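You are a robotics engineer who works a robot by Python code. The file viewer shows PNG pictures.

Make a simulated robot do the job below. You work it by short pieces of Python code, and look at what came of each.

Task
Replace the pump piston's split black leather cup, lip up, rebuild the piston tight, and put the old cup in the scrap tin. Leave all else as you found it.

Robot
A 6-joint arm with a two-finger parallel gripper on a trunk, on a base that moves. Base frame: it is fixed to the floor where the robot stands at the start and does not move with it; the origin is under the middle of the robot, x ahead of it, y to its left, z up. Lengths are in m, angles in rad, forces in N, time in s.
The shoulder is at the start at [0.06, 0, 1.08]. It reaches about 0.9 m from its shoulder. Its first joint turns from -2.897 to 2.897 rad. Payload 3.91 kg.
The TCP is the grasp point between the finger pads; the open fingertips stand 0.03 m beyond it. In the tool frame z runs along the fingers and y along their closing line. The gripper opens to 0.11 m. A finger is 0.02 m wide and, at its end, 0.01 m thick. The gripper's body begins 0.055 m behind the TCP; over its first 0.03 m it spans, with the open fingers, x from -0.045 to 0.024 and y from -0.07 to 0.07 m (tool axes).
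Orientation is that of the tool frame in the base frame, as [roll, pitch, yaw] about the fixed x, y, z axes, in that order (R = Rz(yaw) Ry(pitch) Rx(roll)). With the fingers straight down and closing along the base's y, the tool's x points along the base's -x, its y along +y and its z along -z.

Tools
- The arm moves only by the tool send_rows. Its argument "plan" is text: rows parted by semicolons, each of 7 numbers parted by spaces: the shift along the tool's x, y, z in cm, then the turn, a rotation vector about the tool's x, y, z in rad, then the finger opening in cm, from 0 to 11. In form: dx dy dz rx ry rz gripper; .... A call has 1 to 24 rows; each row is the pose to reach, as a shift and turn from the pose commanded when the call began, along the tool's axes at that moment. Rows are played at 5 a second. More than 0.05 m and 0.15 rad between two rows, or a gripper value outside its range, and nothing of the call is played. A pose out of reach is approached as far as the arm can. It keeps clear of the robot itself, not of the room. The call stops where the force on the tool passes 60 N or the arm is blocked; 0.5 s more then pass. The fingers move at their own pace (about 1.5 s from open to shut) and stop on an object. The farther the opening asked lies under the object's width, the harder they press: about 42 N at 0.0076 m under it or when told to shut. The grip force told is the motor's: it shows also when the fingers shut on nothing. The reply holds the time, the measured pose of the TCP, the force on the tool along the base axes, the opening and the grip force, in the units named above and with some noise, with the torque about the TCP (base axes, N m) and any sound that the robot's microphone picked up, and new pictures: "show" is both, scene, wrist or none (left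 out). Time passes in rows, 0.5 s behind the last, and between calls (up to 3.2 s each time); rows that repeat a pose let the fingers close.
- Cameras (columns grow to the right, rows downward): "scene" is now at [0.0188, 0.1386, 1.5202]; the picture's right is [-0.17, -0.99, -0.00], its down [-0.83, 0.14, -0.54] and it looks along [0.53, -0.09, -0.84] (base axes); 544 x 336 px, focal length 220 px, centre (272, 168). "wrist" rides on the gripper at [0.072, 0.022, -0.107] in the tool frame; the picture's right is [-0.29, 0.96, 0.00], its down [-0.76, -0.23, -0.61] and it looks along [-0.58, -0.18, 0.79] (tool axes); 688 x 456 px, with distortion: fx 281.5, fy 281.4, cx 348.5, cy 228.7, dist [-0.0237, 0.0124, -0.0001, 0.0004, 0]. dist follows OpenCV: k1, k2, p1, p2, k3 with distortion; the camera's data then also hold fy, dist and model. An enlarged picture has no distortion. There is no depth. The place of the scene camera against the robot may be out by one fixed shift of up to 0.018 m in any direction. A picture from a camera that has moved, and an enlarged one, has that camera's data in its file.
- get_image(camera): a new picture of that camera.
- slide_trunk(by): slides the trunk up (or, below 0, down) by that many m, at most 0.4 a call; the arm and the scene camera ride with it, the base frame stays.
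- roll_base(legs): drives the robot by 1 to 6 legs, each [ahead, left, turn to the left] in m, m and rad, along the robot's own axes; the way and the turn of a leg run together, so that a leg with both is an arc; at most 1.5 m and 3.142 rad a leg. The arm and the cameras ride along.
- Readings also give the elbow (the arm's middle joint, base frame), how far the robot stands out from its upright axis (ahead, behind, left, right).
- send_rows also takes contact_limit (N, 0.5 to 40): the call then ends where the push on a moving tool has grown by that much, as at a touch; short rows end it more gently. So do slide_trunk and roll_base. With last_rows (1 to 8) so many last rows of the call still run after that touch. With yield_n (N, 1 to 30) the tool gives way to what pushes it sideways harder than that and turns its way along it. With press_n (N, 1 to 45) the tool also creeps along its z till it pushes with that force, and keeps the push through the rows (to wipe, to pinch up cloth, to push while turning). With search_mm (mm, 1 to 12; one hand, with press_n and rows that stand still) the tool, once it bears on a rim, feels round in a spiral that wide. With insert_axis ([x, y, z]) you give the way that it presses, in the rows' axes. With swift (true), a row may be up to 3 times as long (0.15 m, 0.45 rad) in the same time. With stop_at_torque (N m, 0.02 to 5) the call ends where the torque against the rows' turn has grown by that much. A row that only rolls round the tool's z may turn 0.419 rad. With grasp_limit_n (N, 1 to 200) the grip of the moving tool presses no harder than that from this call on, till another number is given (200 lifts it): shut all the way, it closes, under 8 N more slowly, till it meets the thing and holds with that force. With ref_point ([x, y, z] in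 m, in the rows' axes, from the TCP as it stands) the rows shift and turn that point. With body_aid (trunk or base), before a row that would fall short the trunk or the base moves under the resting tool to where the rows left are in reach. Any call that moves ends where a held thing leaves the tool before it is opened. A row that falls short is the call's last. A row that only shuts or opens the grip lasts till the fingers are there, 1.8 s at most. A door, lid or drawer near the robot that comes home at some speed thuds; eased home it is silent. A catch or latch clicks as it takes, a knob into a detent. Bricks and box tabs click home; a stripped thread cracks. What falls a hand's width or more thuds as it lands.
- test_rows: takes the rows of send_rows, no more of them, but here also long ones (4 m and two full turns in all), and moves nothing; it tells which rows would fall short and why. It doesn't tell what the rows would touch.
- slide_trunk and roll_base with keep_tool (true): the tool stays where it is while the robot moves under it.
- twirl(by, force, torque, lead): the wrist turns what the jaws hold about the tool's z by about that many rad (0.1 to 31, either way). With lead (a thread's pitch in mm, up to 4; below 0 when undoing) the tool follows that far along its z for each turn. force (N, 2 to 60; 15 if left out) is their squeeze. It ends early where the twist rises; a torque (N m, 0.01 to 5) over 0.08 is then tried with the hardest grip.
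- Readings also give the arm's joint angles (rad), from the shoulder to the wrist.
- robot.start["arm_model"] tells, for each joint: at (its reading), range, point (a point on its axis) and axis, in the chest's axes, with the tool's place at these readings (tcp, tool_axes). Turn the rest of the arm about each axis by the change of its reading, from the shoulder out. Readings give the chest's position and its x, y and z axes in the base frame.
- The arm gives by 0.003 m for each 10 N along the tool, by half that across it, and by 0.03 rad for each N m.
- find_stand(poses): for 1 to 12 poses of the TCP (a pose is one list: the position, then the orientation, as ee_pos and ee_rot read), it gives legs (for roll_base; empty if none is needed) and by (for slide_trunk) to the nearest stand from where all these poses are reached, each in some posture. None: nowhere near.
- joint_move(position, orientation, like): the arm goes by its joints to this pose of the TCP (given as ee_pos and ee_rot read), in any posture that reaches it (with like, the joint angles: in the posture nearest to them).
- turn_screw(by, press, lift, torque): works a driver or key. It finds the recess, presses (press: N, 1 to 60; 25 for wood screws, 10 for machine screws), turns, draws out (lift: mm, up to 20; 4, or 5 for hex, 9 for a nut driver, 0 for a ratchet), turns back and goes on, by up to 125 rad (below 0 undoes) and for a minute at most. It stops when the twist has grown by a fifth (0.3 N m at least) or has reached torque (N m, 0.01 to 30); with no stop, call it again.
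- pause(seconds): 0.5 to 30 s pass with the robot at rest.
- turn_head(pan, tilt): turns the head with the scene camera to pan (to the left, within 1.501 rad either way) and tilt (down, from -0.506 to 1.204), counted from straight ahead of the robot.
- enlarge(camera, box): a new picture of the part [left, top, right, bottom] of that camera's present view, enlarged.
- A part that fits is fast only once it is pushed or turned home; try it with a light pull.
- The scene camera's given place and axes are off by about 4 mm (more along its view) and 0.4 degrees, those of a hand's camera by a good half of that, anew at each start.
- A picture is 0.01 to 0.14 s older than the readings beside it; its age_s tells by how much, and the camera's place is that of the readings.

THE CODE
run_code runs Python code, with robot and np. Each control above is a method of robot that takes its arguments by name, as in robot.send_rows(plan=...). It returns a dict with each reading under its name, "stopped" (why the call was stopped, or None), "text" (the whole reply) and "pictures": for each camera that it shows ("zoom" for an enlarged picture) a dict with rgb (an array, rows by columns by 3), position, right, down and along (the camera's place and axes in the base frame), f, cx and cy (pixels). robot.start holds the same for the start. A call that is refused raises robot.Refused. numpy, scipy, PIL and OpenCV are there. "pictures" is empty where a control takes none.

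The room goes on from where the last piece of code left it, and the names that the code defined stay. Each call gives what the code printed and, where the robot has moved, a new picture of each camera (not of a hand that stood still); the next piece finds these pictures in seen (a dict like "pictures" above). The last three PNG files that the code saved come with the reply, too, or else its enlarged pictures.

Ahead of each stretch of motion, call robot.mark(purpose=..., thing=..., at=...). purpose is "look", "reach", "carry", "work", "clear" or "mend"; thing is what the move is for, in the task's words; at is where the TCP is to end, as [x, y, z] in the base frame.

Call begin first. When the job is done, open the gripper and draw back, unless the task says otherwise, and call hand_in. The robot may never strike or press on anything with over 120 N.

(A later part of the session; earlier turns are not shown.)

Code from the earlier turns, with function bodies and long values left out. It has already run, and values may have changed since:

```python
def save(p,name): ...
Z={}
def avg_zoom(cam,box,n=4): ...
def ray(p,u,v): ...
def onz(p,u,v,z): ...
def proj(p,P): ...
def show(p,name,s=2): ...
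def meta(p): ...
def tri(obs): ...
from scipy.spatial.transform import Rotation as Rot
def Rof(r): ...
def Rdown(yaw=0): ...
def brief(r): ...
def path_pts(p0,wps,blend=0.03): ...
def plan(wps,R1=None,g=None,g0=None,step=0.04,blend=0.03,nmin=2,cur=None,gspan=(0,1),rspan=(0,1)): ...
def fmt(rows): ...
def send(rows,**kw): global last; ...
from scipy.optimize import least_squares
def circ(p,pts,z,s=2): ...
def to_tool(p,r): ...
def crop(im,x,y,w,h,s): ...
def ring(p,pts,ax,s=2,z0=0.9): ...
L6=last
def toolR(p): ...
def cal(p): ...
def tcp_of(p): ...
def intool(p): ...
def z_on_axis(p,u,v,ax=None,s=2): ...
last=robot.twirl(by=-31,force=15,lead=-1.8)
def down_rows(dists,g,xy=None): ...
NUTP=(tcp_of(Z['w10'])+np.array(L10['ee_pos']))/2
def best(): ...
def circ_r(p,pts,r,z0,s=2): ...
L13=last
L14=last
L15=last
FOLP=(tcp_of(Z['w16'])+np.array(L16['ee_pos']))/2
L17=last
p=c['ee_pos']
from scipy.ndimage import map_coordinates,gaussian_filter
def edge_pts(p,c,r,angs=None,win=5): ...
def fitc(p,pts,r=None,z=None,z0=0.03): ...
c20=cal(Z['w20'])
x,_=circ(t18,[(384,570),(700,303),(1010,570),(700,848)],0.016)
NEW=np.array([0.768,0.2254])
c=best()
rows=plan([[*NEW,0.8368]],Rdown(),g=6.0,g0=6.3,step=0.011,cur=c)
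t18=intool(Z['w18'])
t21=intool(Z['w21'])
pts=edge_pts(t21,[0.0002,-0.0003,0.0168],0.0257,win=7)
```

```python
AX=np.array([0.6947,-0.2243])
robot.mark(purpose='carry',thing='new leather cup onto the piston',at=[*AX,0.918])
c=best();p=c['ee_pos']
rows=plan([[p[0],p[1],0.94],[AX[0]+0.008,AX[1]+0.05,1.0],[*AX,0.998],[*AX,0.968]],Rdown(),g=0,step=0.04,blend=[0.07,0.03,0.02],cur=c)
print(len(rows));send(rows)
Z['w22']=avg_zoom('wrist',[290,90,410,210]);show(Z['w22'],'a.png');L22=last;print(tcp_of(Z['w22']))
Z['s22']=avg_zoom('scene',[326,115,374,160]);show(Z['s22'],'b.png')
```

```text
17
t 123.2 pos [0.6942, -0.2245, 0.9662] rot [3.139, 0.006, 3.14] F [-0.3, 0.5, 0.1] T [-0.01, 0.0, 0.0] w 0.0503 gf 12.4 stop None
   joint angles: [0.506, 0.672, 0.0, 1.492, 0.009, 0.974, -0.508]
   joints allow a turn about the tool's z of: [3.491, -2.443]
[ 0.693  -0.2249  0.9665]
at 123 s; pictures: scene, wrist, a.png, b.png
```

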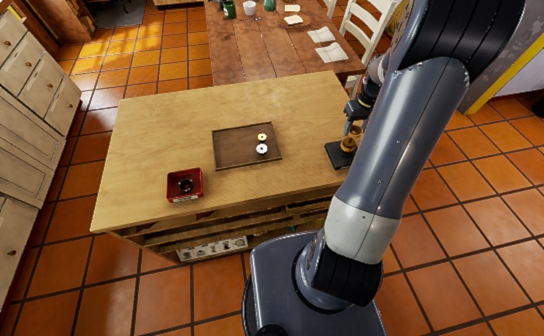

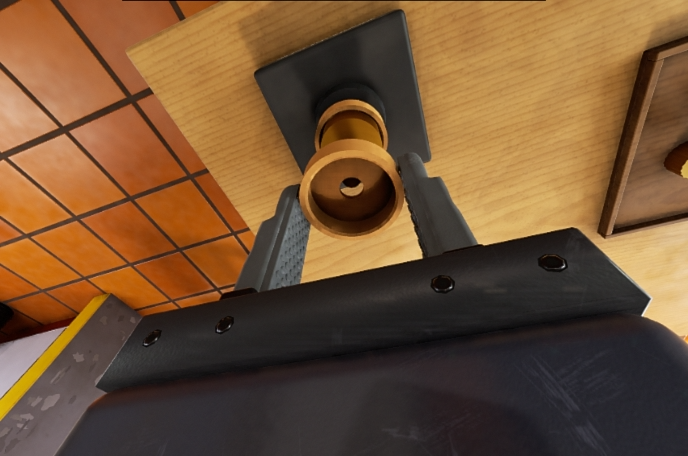

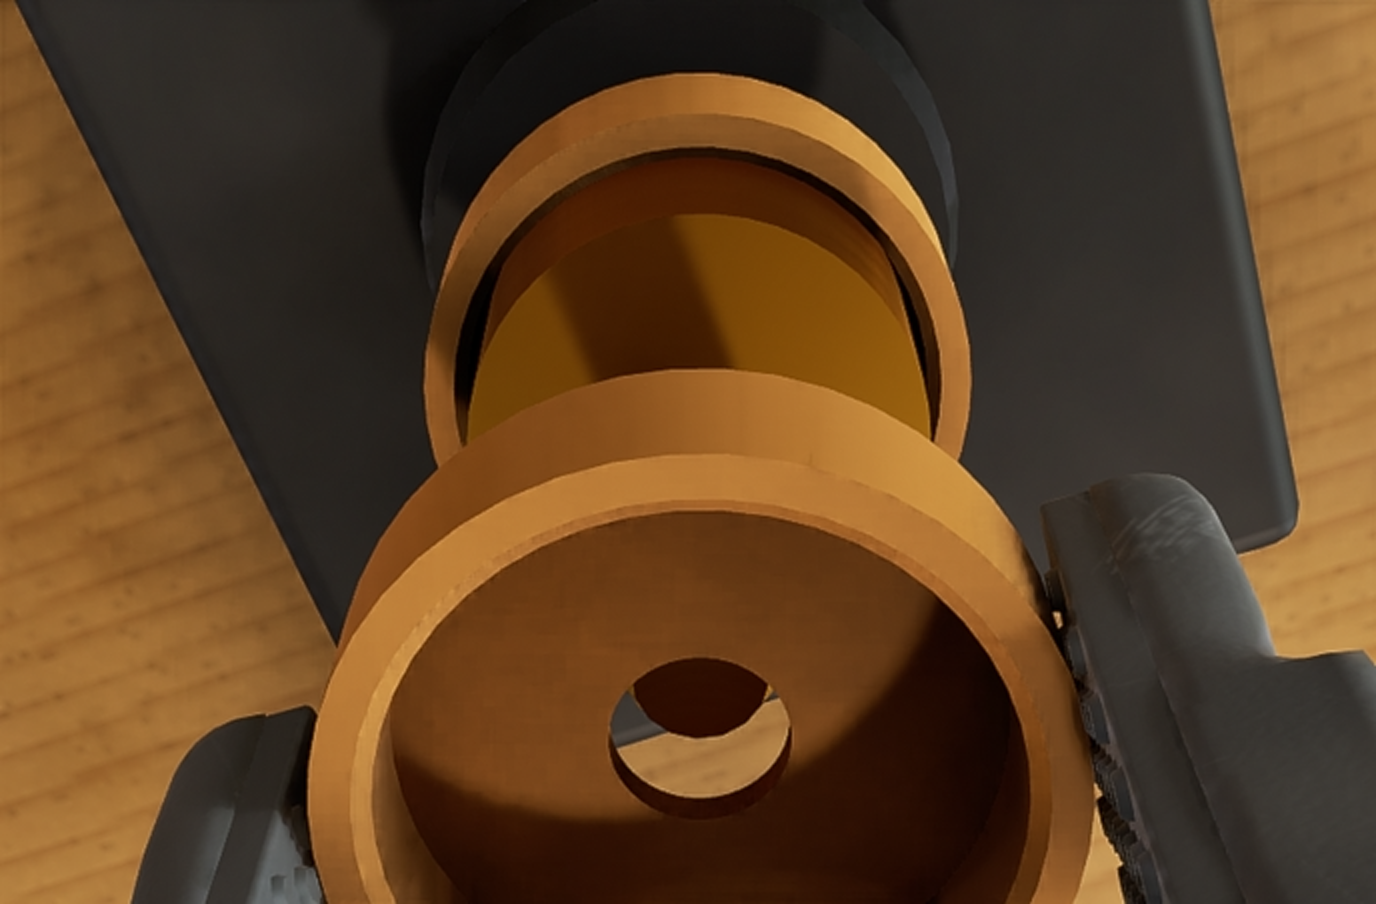

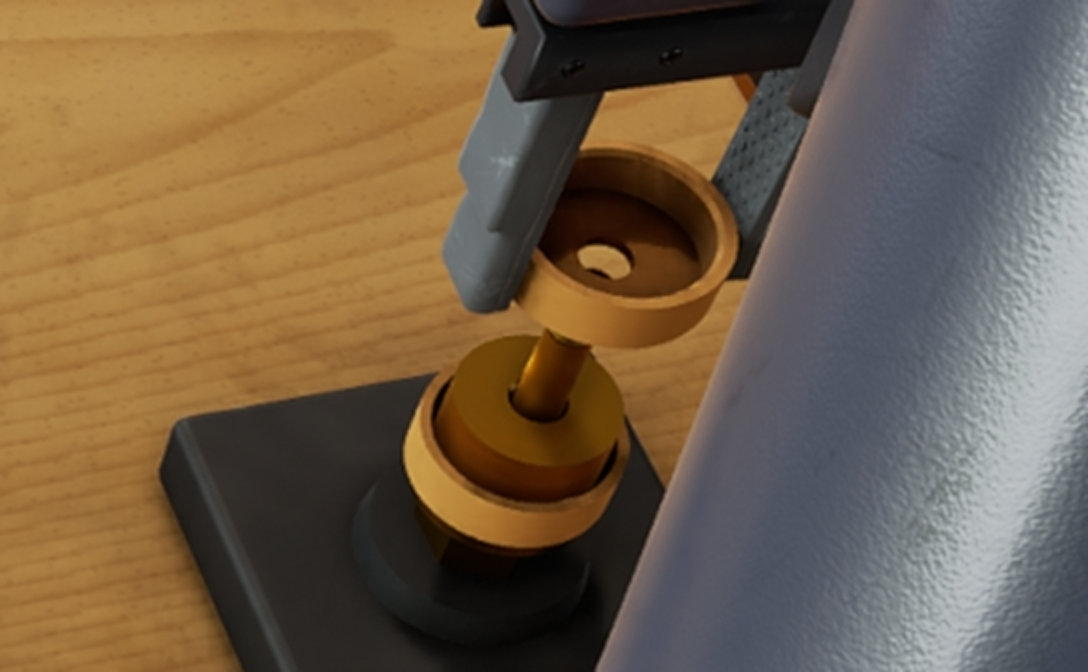

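```python
near=np.linspace(-1.2,1.8,50)
def axis_in_tool(w,L):
    pz=(tcp_of(w)[2]+L['ee_pos'][2])/2;t=intool(w)
    R=Rot.concatenate([toolR(w),Rof(L)]).mean();p=(tcp_of(w)+np.array(L['ee_pos']))/2
    c0=R.inv().apply(np.r_[AX,0.8735]-p)
    pts=edge_pts(t,c0,0.0259,angs=near,win=7);x,r,e=fitc(t,pts,z=c0[2])
    pts=edge_pts(t,x,r,angs=near,win=3);x,r,e=fitc(t,pts,z=c0[2])
    up=R.inv().apply([0,0,1]);tip=x+up*(0.9263-0.8735)
    return dict(lip=x,r=round(r,5),e=round(e,3),tip=tip,world=p+R.apply(x))
for k,L in [('w6',L6),('w13',L13),('w14',L14),('w17',L17),('w15',L15),('w22',L22)]:print(k,axis_in_tool(Z[k],L))
t22=intool(Z['w22'])
print('stud far edge',onz(t22,700/2,738/2,0.9663-0.9263),' centre ->',onz(t22,700/2,738/2,0.04)[:2]+0.0052*np.array([0.957,0.29]))
print('hole',circ(t22,[(609,736),(700,657),(792,736),(700,819)],0.0305))
```

```text
w6 {'lip': array([ 0.0003, -0.0004,  0.073 ]), 'r': np.float64(0.02596), 'e': np.float64(0.037), 'tip': array([ 0.0006, -0.0002,  0.0202]), 'world': array([ 0.6941, -0.2248,  0.8735])}
w13 {'lip': array([ 0.0002, -0.0005,  0.0588]), 'r': np.float64(0.02597), 'e': np.float64(0.029), 'tip': array([ 0.0002, -0.0004,  0.006 ]), 'world': array([ 0.6942, -0.2241,  0.8735])}
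w14 {'lip': array([0.0008, 0.    , 0.061 ]), 'r': np.float64(0.02594), 'e': np.float64(0.035), 'tip': array([0.0009, 0.    , 0.0082]), 'world': array([ 0.6942, -0.2241,  0.8735])}
w17 {'lip': array([0.0006, 0.0003, 0.0442]), 'r': np.float64(0.02572), 'e': np.float64(0.027), 'tip': array([ 0.0009, -0.    , -0.0086]), 'world': array([ 0.6934, -0.2242,  0.8735])}
w15 {'lip': array([ 0.0002, -0.0007,  0.1162]), 'r': np.float64(0.02576), 'e': np.float64(0.028), 'tip': array([ 0.0004, -0.0007,  0.0634]), 'world': array([ 0.6931, -0.2239,  0.8735])}
w22 {'lip': array([0.0003, 0.0001, 0.0928]), 'r': np.float64(0.02588), 'e': np.float64(0.02), 'tip': array([-0.    ,  0.0002,  0.04  ]), 'world': array([ 0.6939, -0.2243,  0.8735])}
stud far edge [-0.0059 -0.0019  0.04  ]  centre -> [-0.0009 -0.0004]
hole (array([-0.001 , -0.0004,  0.0066]), np.float64(9.771910718683191e-06))
at 123 s; pictures: none, as the robot has not moved
```

```python
c=best();R0=Rof(c);rv=(R0.inv()*Rdown()).as_rotvec();rv[2]=0
rows=[]
ds=[0.002,0.004,0.006,0.008,0.010,0.013,0.017,0.022,0.027,0.032,0.037,0.041,0.044,0.046,0.048,0.0495,0.051,0.0525,0.054]
for d in ds:
    v=R0.inv().apply([0,0,-d])+np.array([-0.0006,0,0])
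    rows.append(list(v*100)+[0,0,0,0])
send(rows,contact_limit=4)
Z['w23']=avg_zoom('wrist',[280,110,420,250]);show(Z['w23'],'a.png');L23=last;print(tcp_of(Z['w23']))
Z['s23']=avg_zoom('scene',[326,120,374,160]);show(Z['s23'],'b.png')
```

```text
t 127.2 pos [0.6938, -0.2253, 0.9186] rot [3.139, 0.006, 3.14] F [1.4, 0.3, -0.1] T [0.03, 0.0, -0.01] w 0.0503 gf 12.5 stop stopped in row 18: the force on the tool changed by as much as was asked; the commanded pose now lies on the row's line, as far along as the tool got
   joint angles: [0.506, 0.757, 0.0, 1.518, 0.009, 0.86, -0.51]
   joints allow a turn about the tool's z of: [3.491, -2.443]
   stopped in row 18: the force on the tool changed by as much as was asked; the commanded pose now lies on the row's line, as far along as the tool got
[ 0.692  -0.2251  0.9185]
at 127 s; pictures: scene, wrist, a.png, b.png
```

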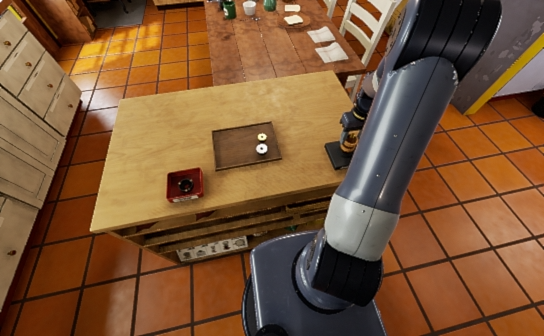

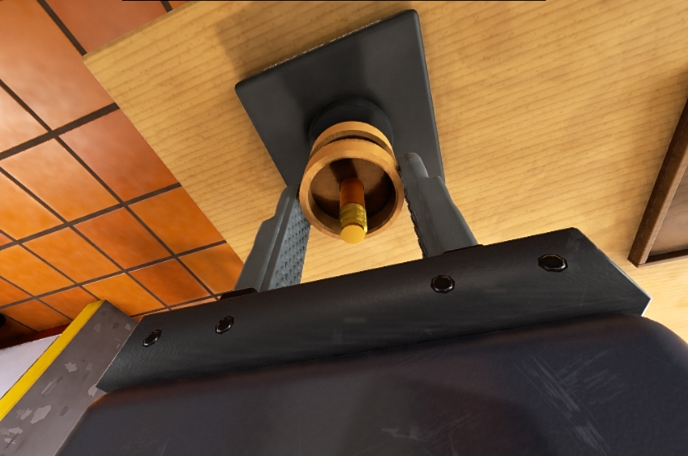

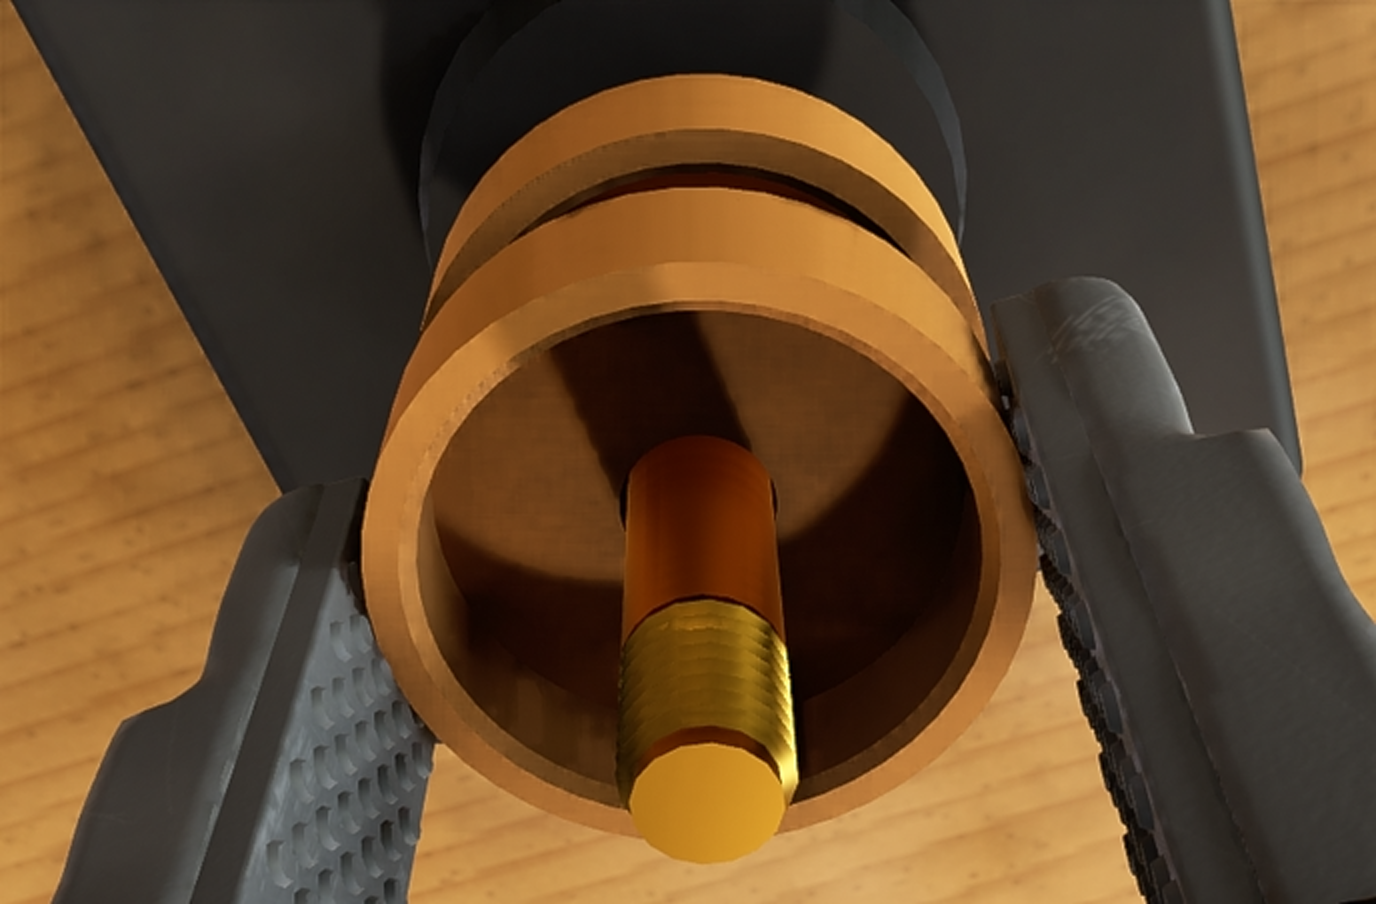

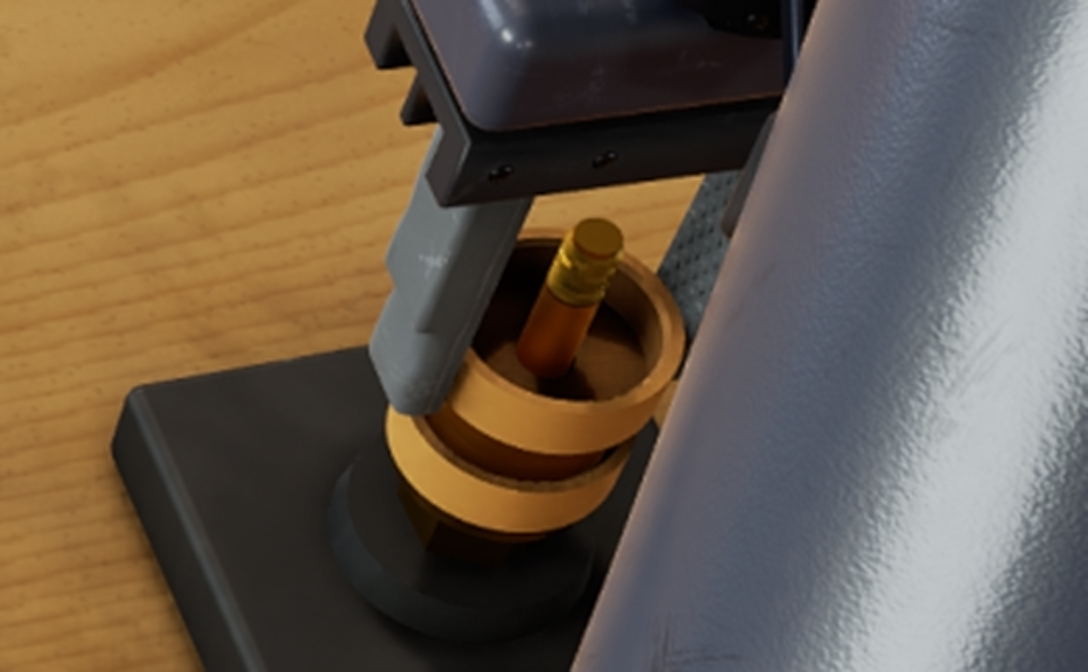

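```python
robot.mark(purpose='clear',thing='new leather cup',at=[*AX,0.98])
send([[0,0,0,0,0,0,6.4]])
robot.mark(purpose='reach',thing='follower of the pump piston',at=list(FOLP))
c=best();p=c['ee_pos']
rows=plan([[p[0],p[1],0.995],[p[0]+0.015,p[1]+0.07,0.995],[FOLP[0],FOLP[1],0.94],[FOLP[0],FOLP[1],0.868]],Rdown(),g=5.6,g0=6.4,step=0.04,blend=[0.02,0.03,0.06],cur=c,gspan=(0.4,0.8))
print(len(rows));send(rows)
Z['w24']=avg_zoom('wrist',[280,100,420,240]);show(Z['w24'],'a.png');L24=last;print(tcp_of(Z['w24']),FOLP)
t16=intool(Z['w16']);x,_=circ(t16,[(433,510),(695,278),(958,510),(695,741)],0.024);pts=edge_pts(t16,[x[0],x[1],0.024],x[2],win=3)
print('as held',fitc(t16,pts,z=0.024),fitc(t16,pts,z=0.023))
```

```text
t 127.8 pos [0.6942, -0.2248, 0.9175] rot [3.139, 0.006, 3.14] F [0.0, 0.6, -0.6] T [0.0, 0.01, -0.03] w 0.0643 gf 0.1 stop None
   mean force: [0.44, 0.05, -0.18]
   joint angles: [0.506, 0.761, 0.0, 1.517, 0.009, 0.86, -0.51]
   joints allow a turn about the tool's z of: [3.491, -2.443]
14
t 131.4 pos [0.7648, 0.0907, 0.8676] rot [3.139, -0.003, 3.138] F [-0.5, 0.7, -0.2] T [0.0, 0.01, 0.03] w 0.0551 gf 0.0 stop None
   joint angles: [-0.185, 0.904, 0.0, 1.436, 0.003, 0.801, 0.187]
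   joints allow a turn about the tool's z of: [2.793, -3.142]
[0.7648 0.0915 0.8676] [0.7651 0.0907 0.8495]
as held (array([ 0.0006, -0.0004,  0.024 ]), np.float64(0.021010094423141813), np.float64(0.01537405752241941)) (array([ 0.0011, -0.0002,  0.023 ]), np.float64(0.020844361595331193), np.float64(0.015279276194140462))
at 131 s; pictures: scene, wrist, a.png
```

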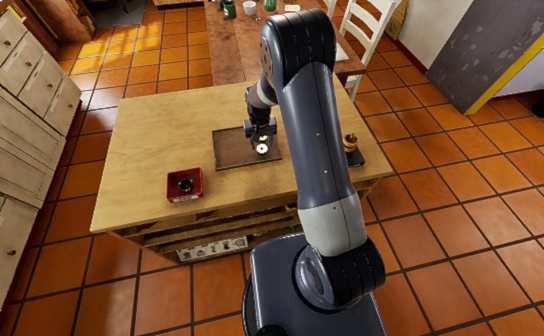

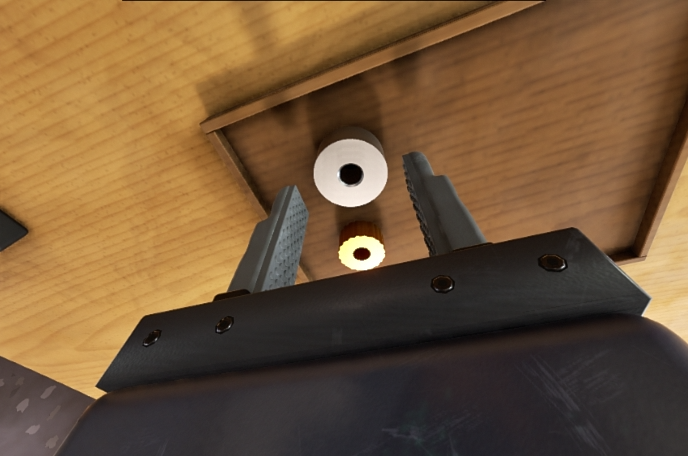

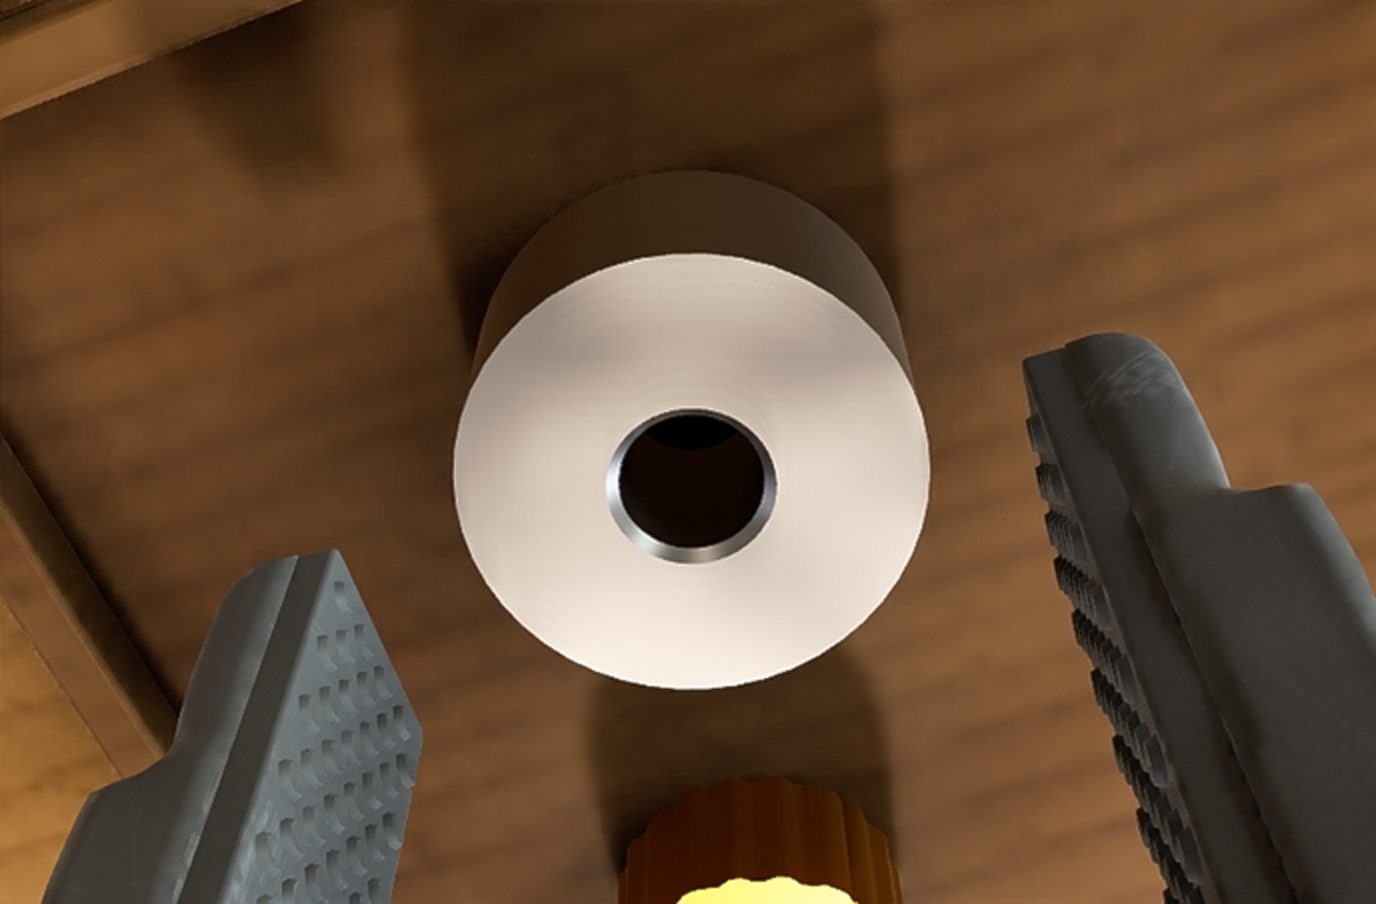

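```python
t24=intool(Z['w24']);x,_=circ(t24,[(454,475),(692,253),(930,475),(692,689)],0.042);pts=edge_pts(t24,[x[0],x[1],0.042],x[2],win=3)
f=fitc(t24,pts,r=0.02101,z0=0.042);print(f)
d=f[0]-np.array([0.0003,-0.0003,0.0241]);print(d)
assert abs(d[2]-0.018)<0.002
rows=[list(d*100*u)+[0,0,0,5.6-0.6*u] for u in (0.25,0.65,0.92,1,1)]
rows.append(rows[-1][:6]+[0.0]);rows.append(rows[-1])
send(rows,grasp_limit_n=22)
Z['w25']=avg_zoom('wrist',[280,110,420,250]);show(Z['w25'],'a.png');L25=last
t25=intool(Z['w25']);pts=edge_pts(t25,[0.0003,-0.0003,0.0241],0.021,win=7);print(fitc(t25,pts,r=0.02101,z0=0.024))
```

```text
(array([ 0.0006, -0.0006,  0.0427]), 0.02101, np.float64(0.015512024445460057))
[ 0.0003 -0.0003  0.0186]
t 133.4 pos [0.7636, 0.0898, 0.8488] rot [-3.141, -0.007, 3.138] F [-0.7, -0.3, -0.6] T [0.02, -0.03, 0.01] w 0.0399 gf 20.5 stop None
   mean force: [0.1, 0.35, -0.05]
   joint angles: [-0.185, 0.944, 0.0, 1.433, 0.0, 0.77, 0.188]
   joints allow a turn about the tool's z of: [2.793, -3.142]
(array([ 0.0002, -0.0004,  0.0232]), 0.02101, np.float64(0.029655867891786175))
at 133 s; pictures: scene, wrist, a.png
```

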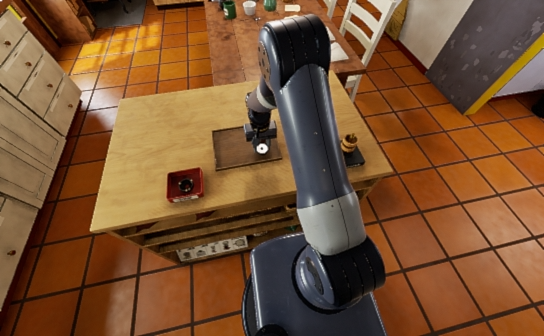

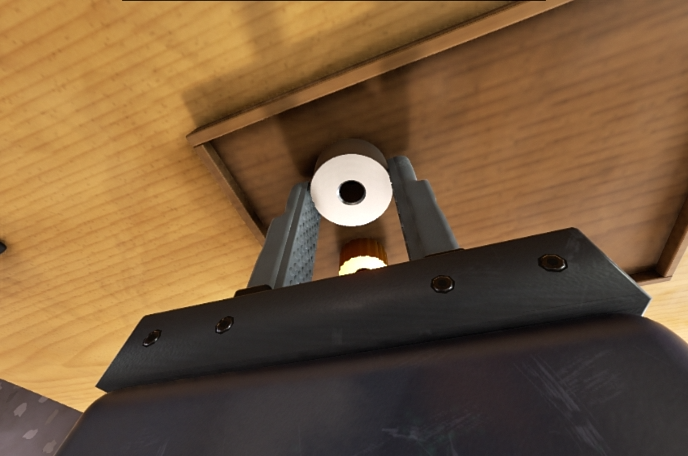

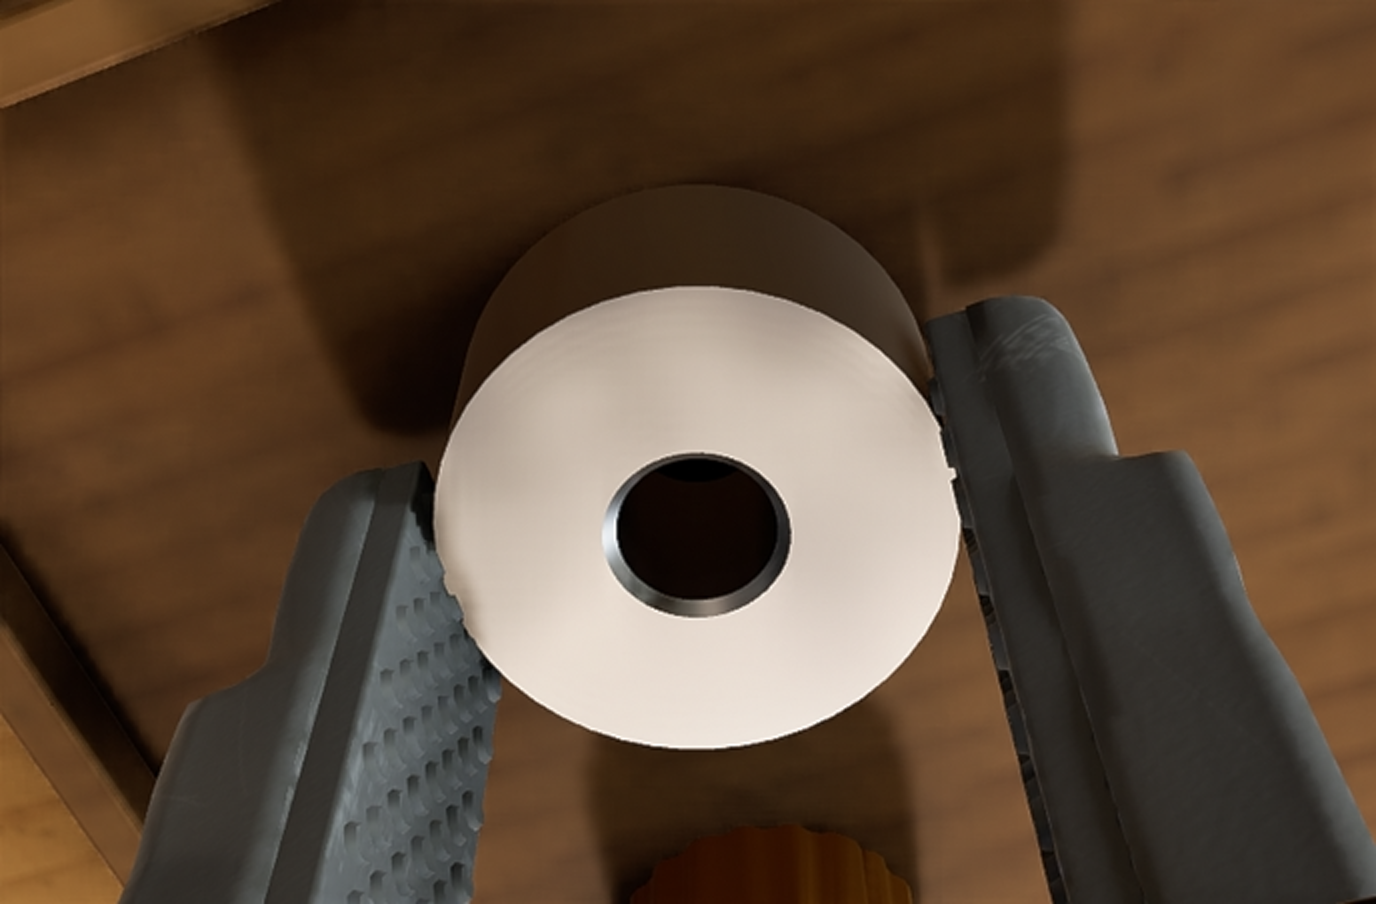

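```python
robot.mark(purpose='carry',thing='follower onto the pump piston',at=[*AX,0.934])
c=best();p=c['ee_pos']
rows=plan([[p[0],p[1],0.955],[AX[0]+0.01,AX[1]+0.05,1.01],[*AX,1.008],[*AX,0.980]],Rdown(),g=0,step=0.036,blend=[0.07,0.03,0.02],cur=c)
print(len(rows));send(rows)
Z['w26']=avg_zoom('wrist',[290,85,410,205]);show(Z['w26'],'a.png');L26=last;print(tcp_of(Z['w26']))
Z['s26']=avg_zoom('scene',[326,115,374,160]);show(Z['s26'],'b.png')
print(axis_in_tool(Z['w26'],L26))
t=intool(Z['w26']);pts=edge_pts(t,[0.0002,-0.0004,0.0232],0.021,angs=near,win=5);print(fitc(t,pts,z=0.0232))
```

```text
15
t 137.5 pos [0.6962, -0.2249, 0.9802] rot [-3.139, 0.002, -3.137] F [-0.4, 0.9, -3.2] T [-0.01, 0.0, 0.01] w 0.0399 gf 20.6 stop None
   joint angles: [0.501, 0.648, 0.0, 1.477, 0.0, 1.014, -0.506]
   joints allow a turn about the tool's z of: [3.491, -2.443]
[ 0.6952 -0.2239  0.9796]
{'lip': array([0.0015, 0.    , 0.1064]), 'r': np.float64(0.02584), 'e': np.float64(0.034), 'tip': array([ 0.0014, -0.0001,  0.0536]), 'world': array([ 0.6945, -0.2246,  0.8735])}
(array([ 0.0004, -0.0004,  0.0232]), np.float64(0.020911774089287558), np.float64(0.019155137453874538))
at 138 s; pictures: scene, wrist, a.png, b.png
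```

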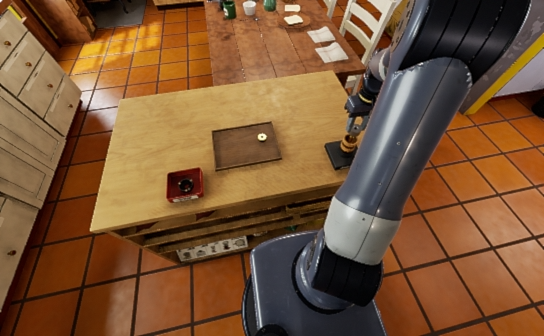

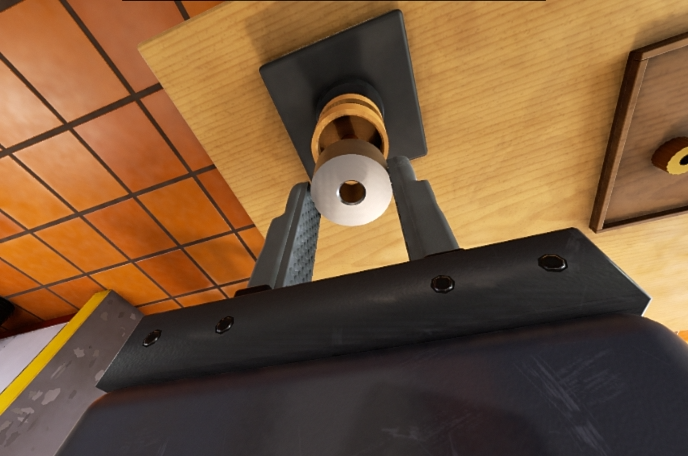

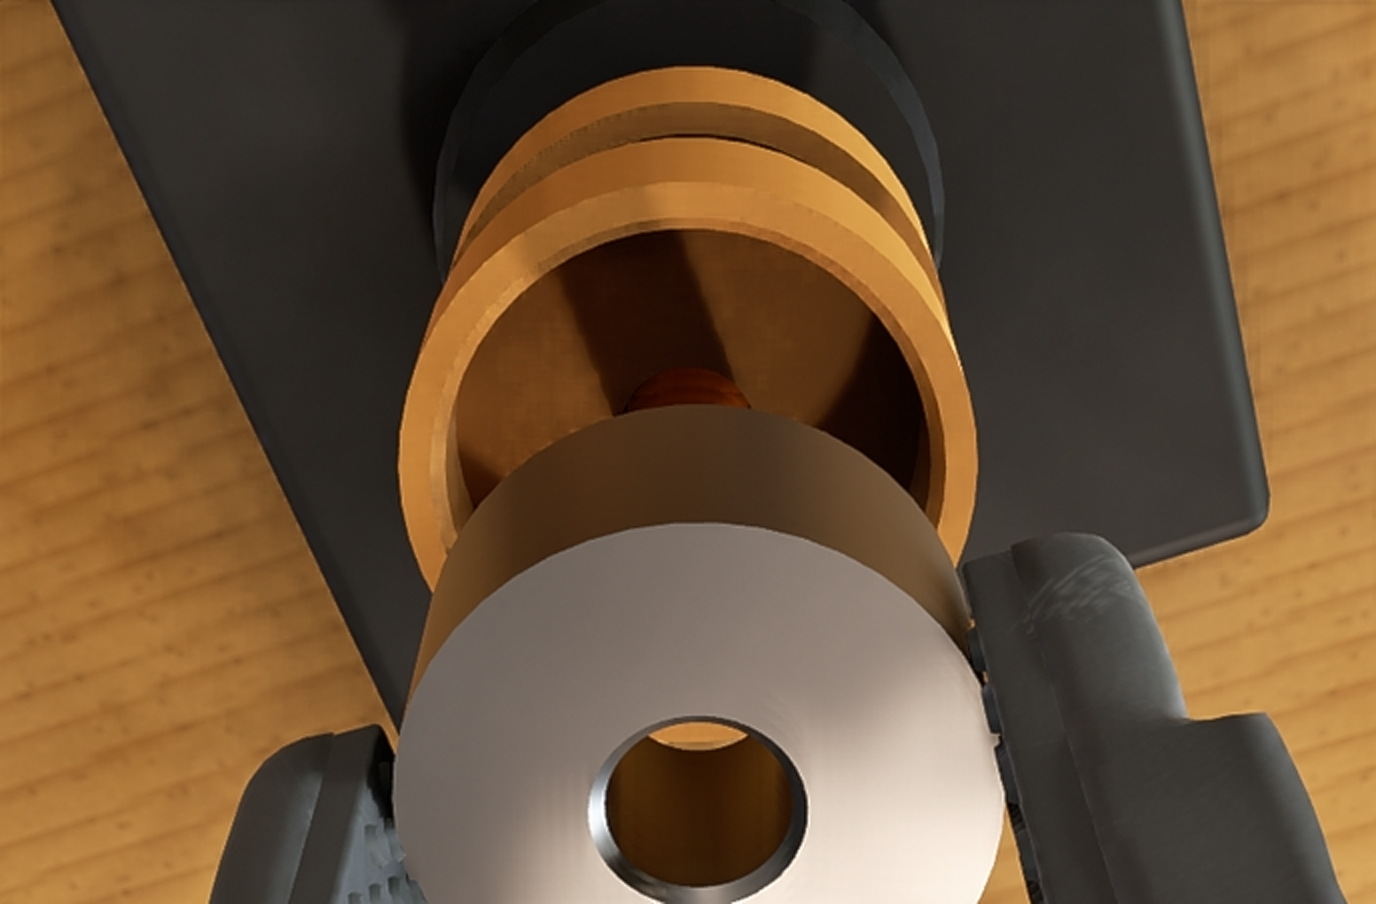

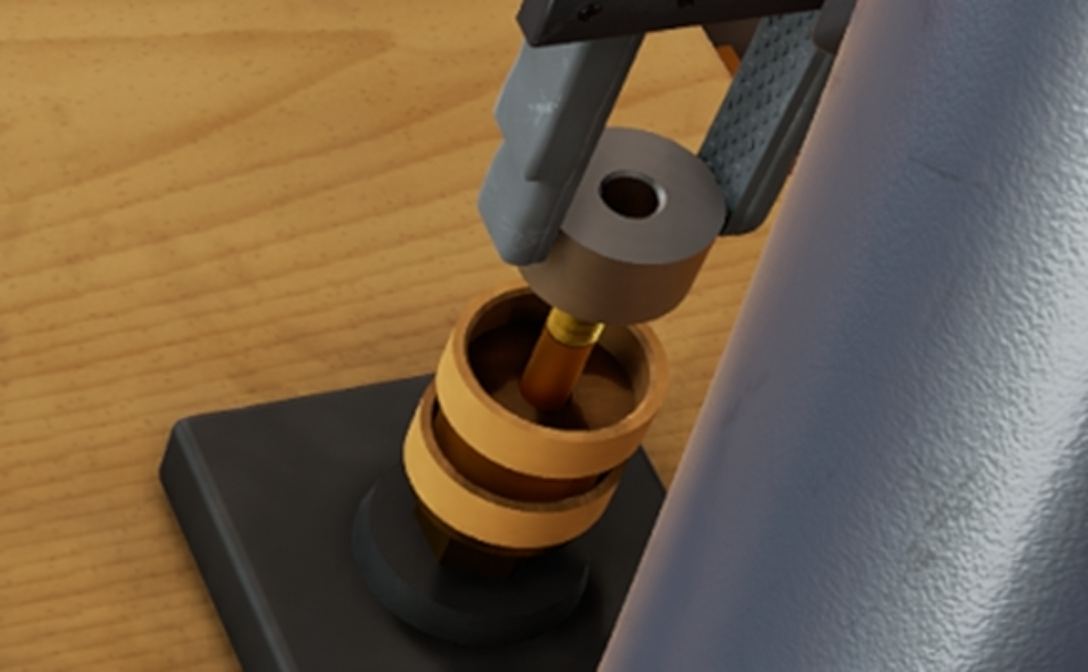

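```python
c=best();R0=Rof(c)
rows=[]
ds=[0.003,0.006,0.008,0.010,0.012,0.015,0.019,0.023,0.027,0.031,0.034,0.037,0.040,0.042,0.044,0.0455,0.047,0.0485,0.050]
for d in ds:
    v=R0.inv().apply([0,0,-d])+np.array([0.0007,0,0])
    rows.append(list(v*100)+[0,0,0,0])
send(rows,contact_limit=4)
Z['w27']=avg_zoom('wrist',[280,110,420,250]);show(Z['w27'],'a.png');L27=last;print(tcp_of(Z['w27']))
Z['s27']=avg_zoom('scene',[326,120,374,160]);show(Z['s27'],'b.png')
```

```text
t 141.8 pos [0.6955, -0.2237, 0.9347] rot [-3.139, 0.004, -3.137] F [-0.1, -0.3, -1.0] T [0.01, -0.02, 0.03] w 0.0399 gf 20.2 stop stopped in row 19: the force on the tool changed by as much as was asked; the commanded pose now lies on the row's line, as far along as the tool got
   joint angles: [0.501, 0.728, 0.0, 1.508, 0.0, 0.901, -0.508]
   joints allow a turn about the tool's z of: [3.491, -2.443]
   stopped in row 19: the force on the tool changed by as much as was asked; the commanded pose now lies on the row's line, as far along as the tool got
[ 0.6946 -0.2244  0.9346]
at 142 s; pictures: scene, wrist, a.png, b.png
```

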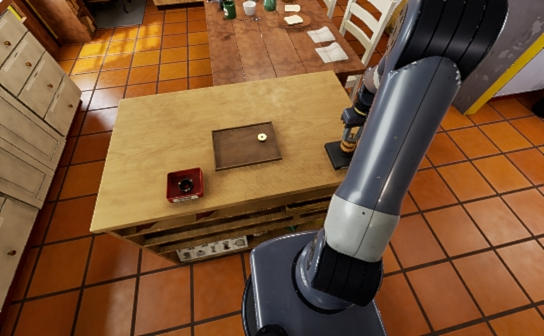

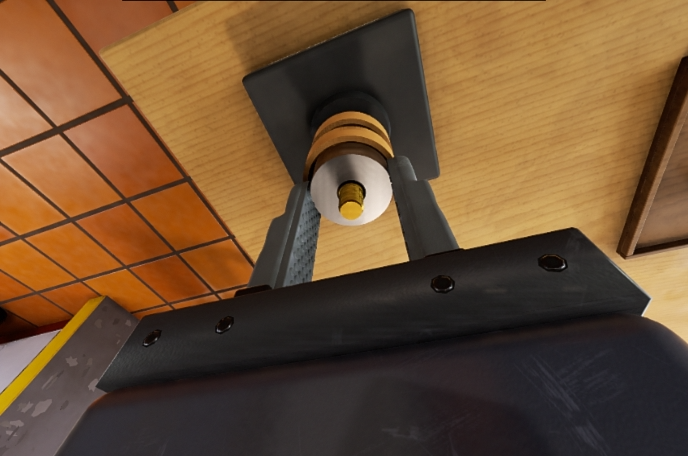

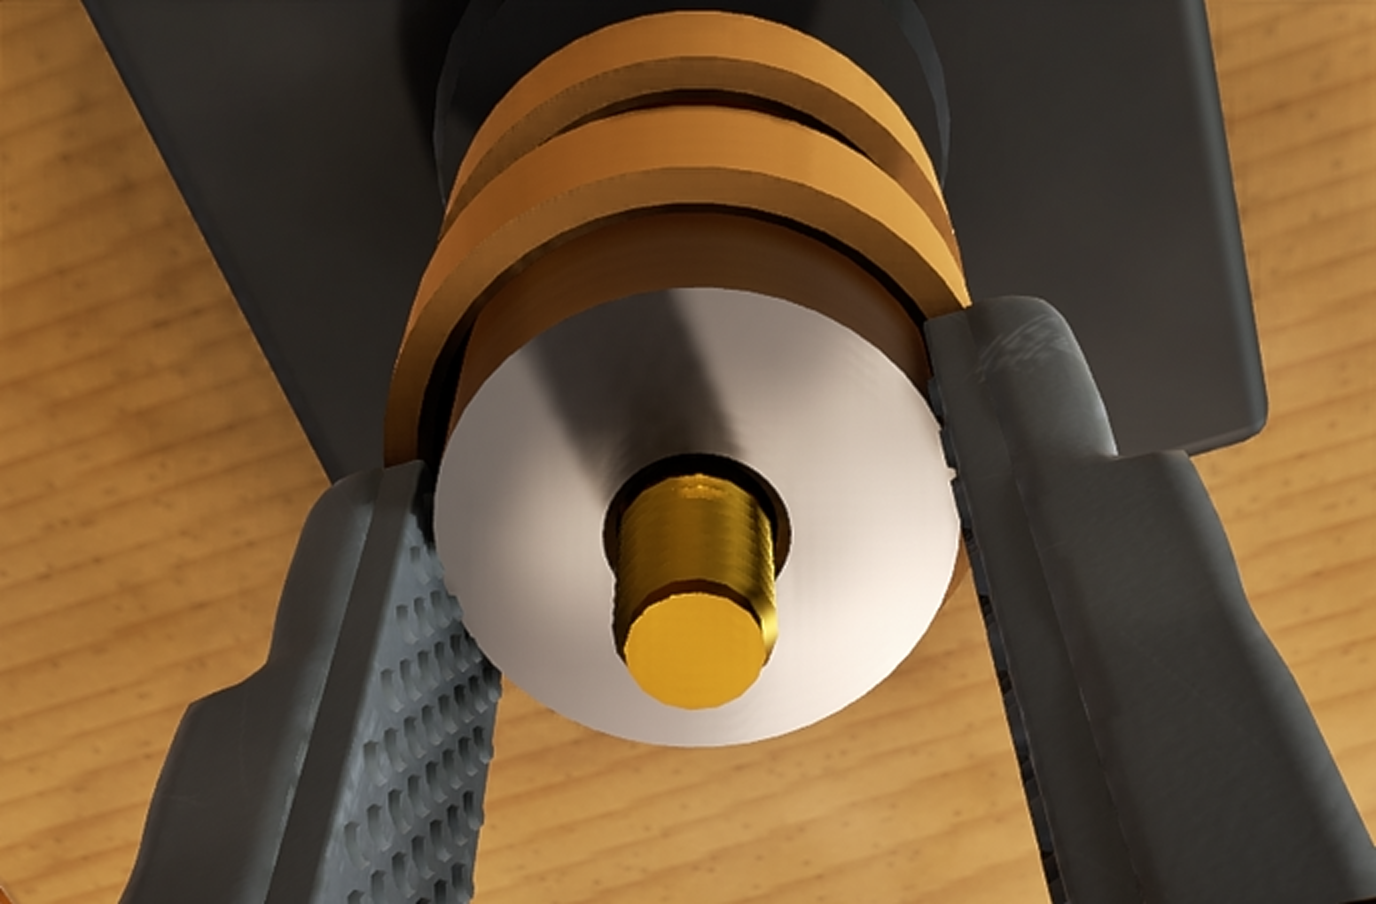

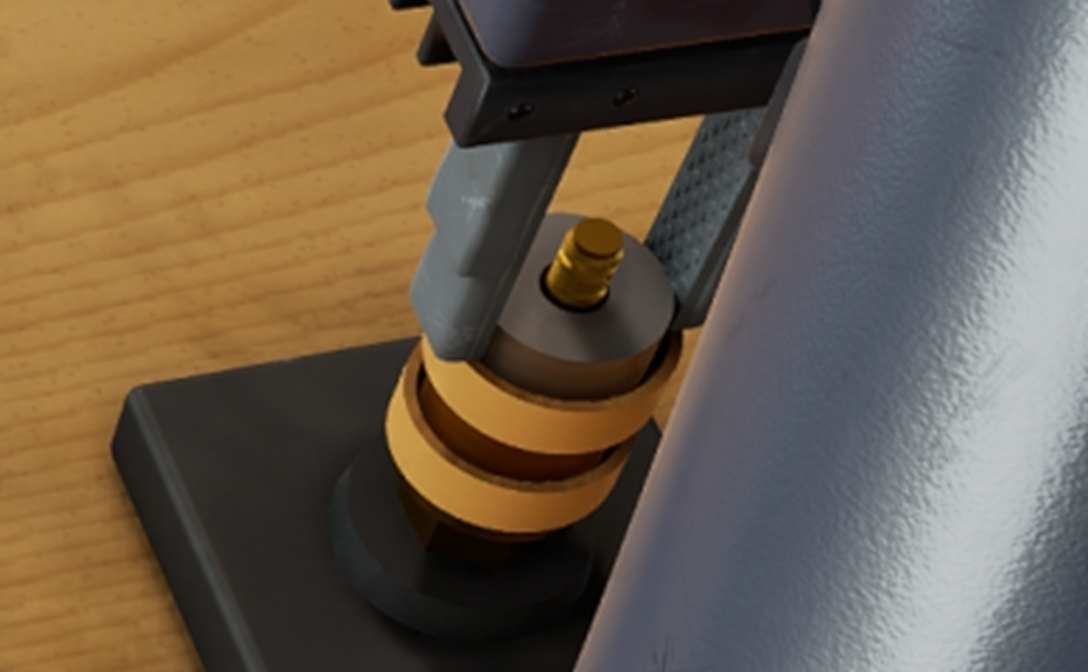

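```python
robot.mark(purpose='clear',thing='follower of the pump piston',at=[*AX,0.99])
send([[0,0,-0.05,0,0,0,5.6]])
robot.mark(purpose='reach',thing='pump piston nut',at=[NUTP[0],NUTP[1],0.837])
c=best();p=c['ee_pos']
rows=plan([[p[0],p[1],0.995],[p[0]+0.03,p[1]+0.07,0.995],[NUTP[0],NUTP[1],0.935],[NUTP[0],NUTP[1],0.861]],Rdown(),g=5.0,g0=5.6,step=0.04,blend=[0.02,0.03,0.06],cur=c,gspan=(0.4,0.8))
print(len(rows));send(rows)
Z['w28']=avg_zoom('wrist',[280,100,420,240]);show(Z['w28'],'a.png');L28=last;print(tcp_of(Z['w28']),NUTP)
Z['s28']=avg_zoom('scene',[330,126,370,160]);show(Z['s28'],'b.png')
```

```text
t 142.3 pos [0.696, -0.2237, 0.9351] rot [-3.139, 0.002, -3.137] F [0.9, 0.3, 0.3] T [-0.03, -0.02, 0.0] w 0.0559 gf 0.0 stop None
   joint angles: [0.501, 0.73, 0.0, 1.506, 0.0, 0.904, -0.506]
   joints allow a turn about the tool's z of: [3.491, -2.443]
14
t 146.1 pos [0.8264, 0.0797, 0.8612] rot [-3.141, 0.005, 3.135] F [-0.2, -0.3, 0.6] T [0.04, 0.01, 0.03] w 0.0493 gf 0.1 stop None
   joint angles: [-0.145, 1.025, 0.0, 1.199, 0.0, 0.913, 0.15]
   joints allow a turn about the tool's z of: [2.793, -3.142]
[0.8249 0.0801 0.8618] [0.8258 0.0803 0.8392]
at 146 s; pictures: scene, wrist, a.png, b.png
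```

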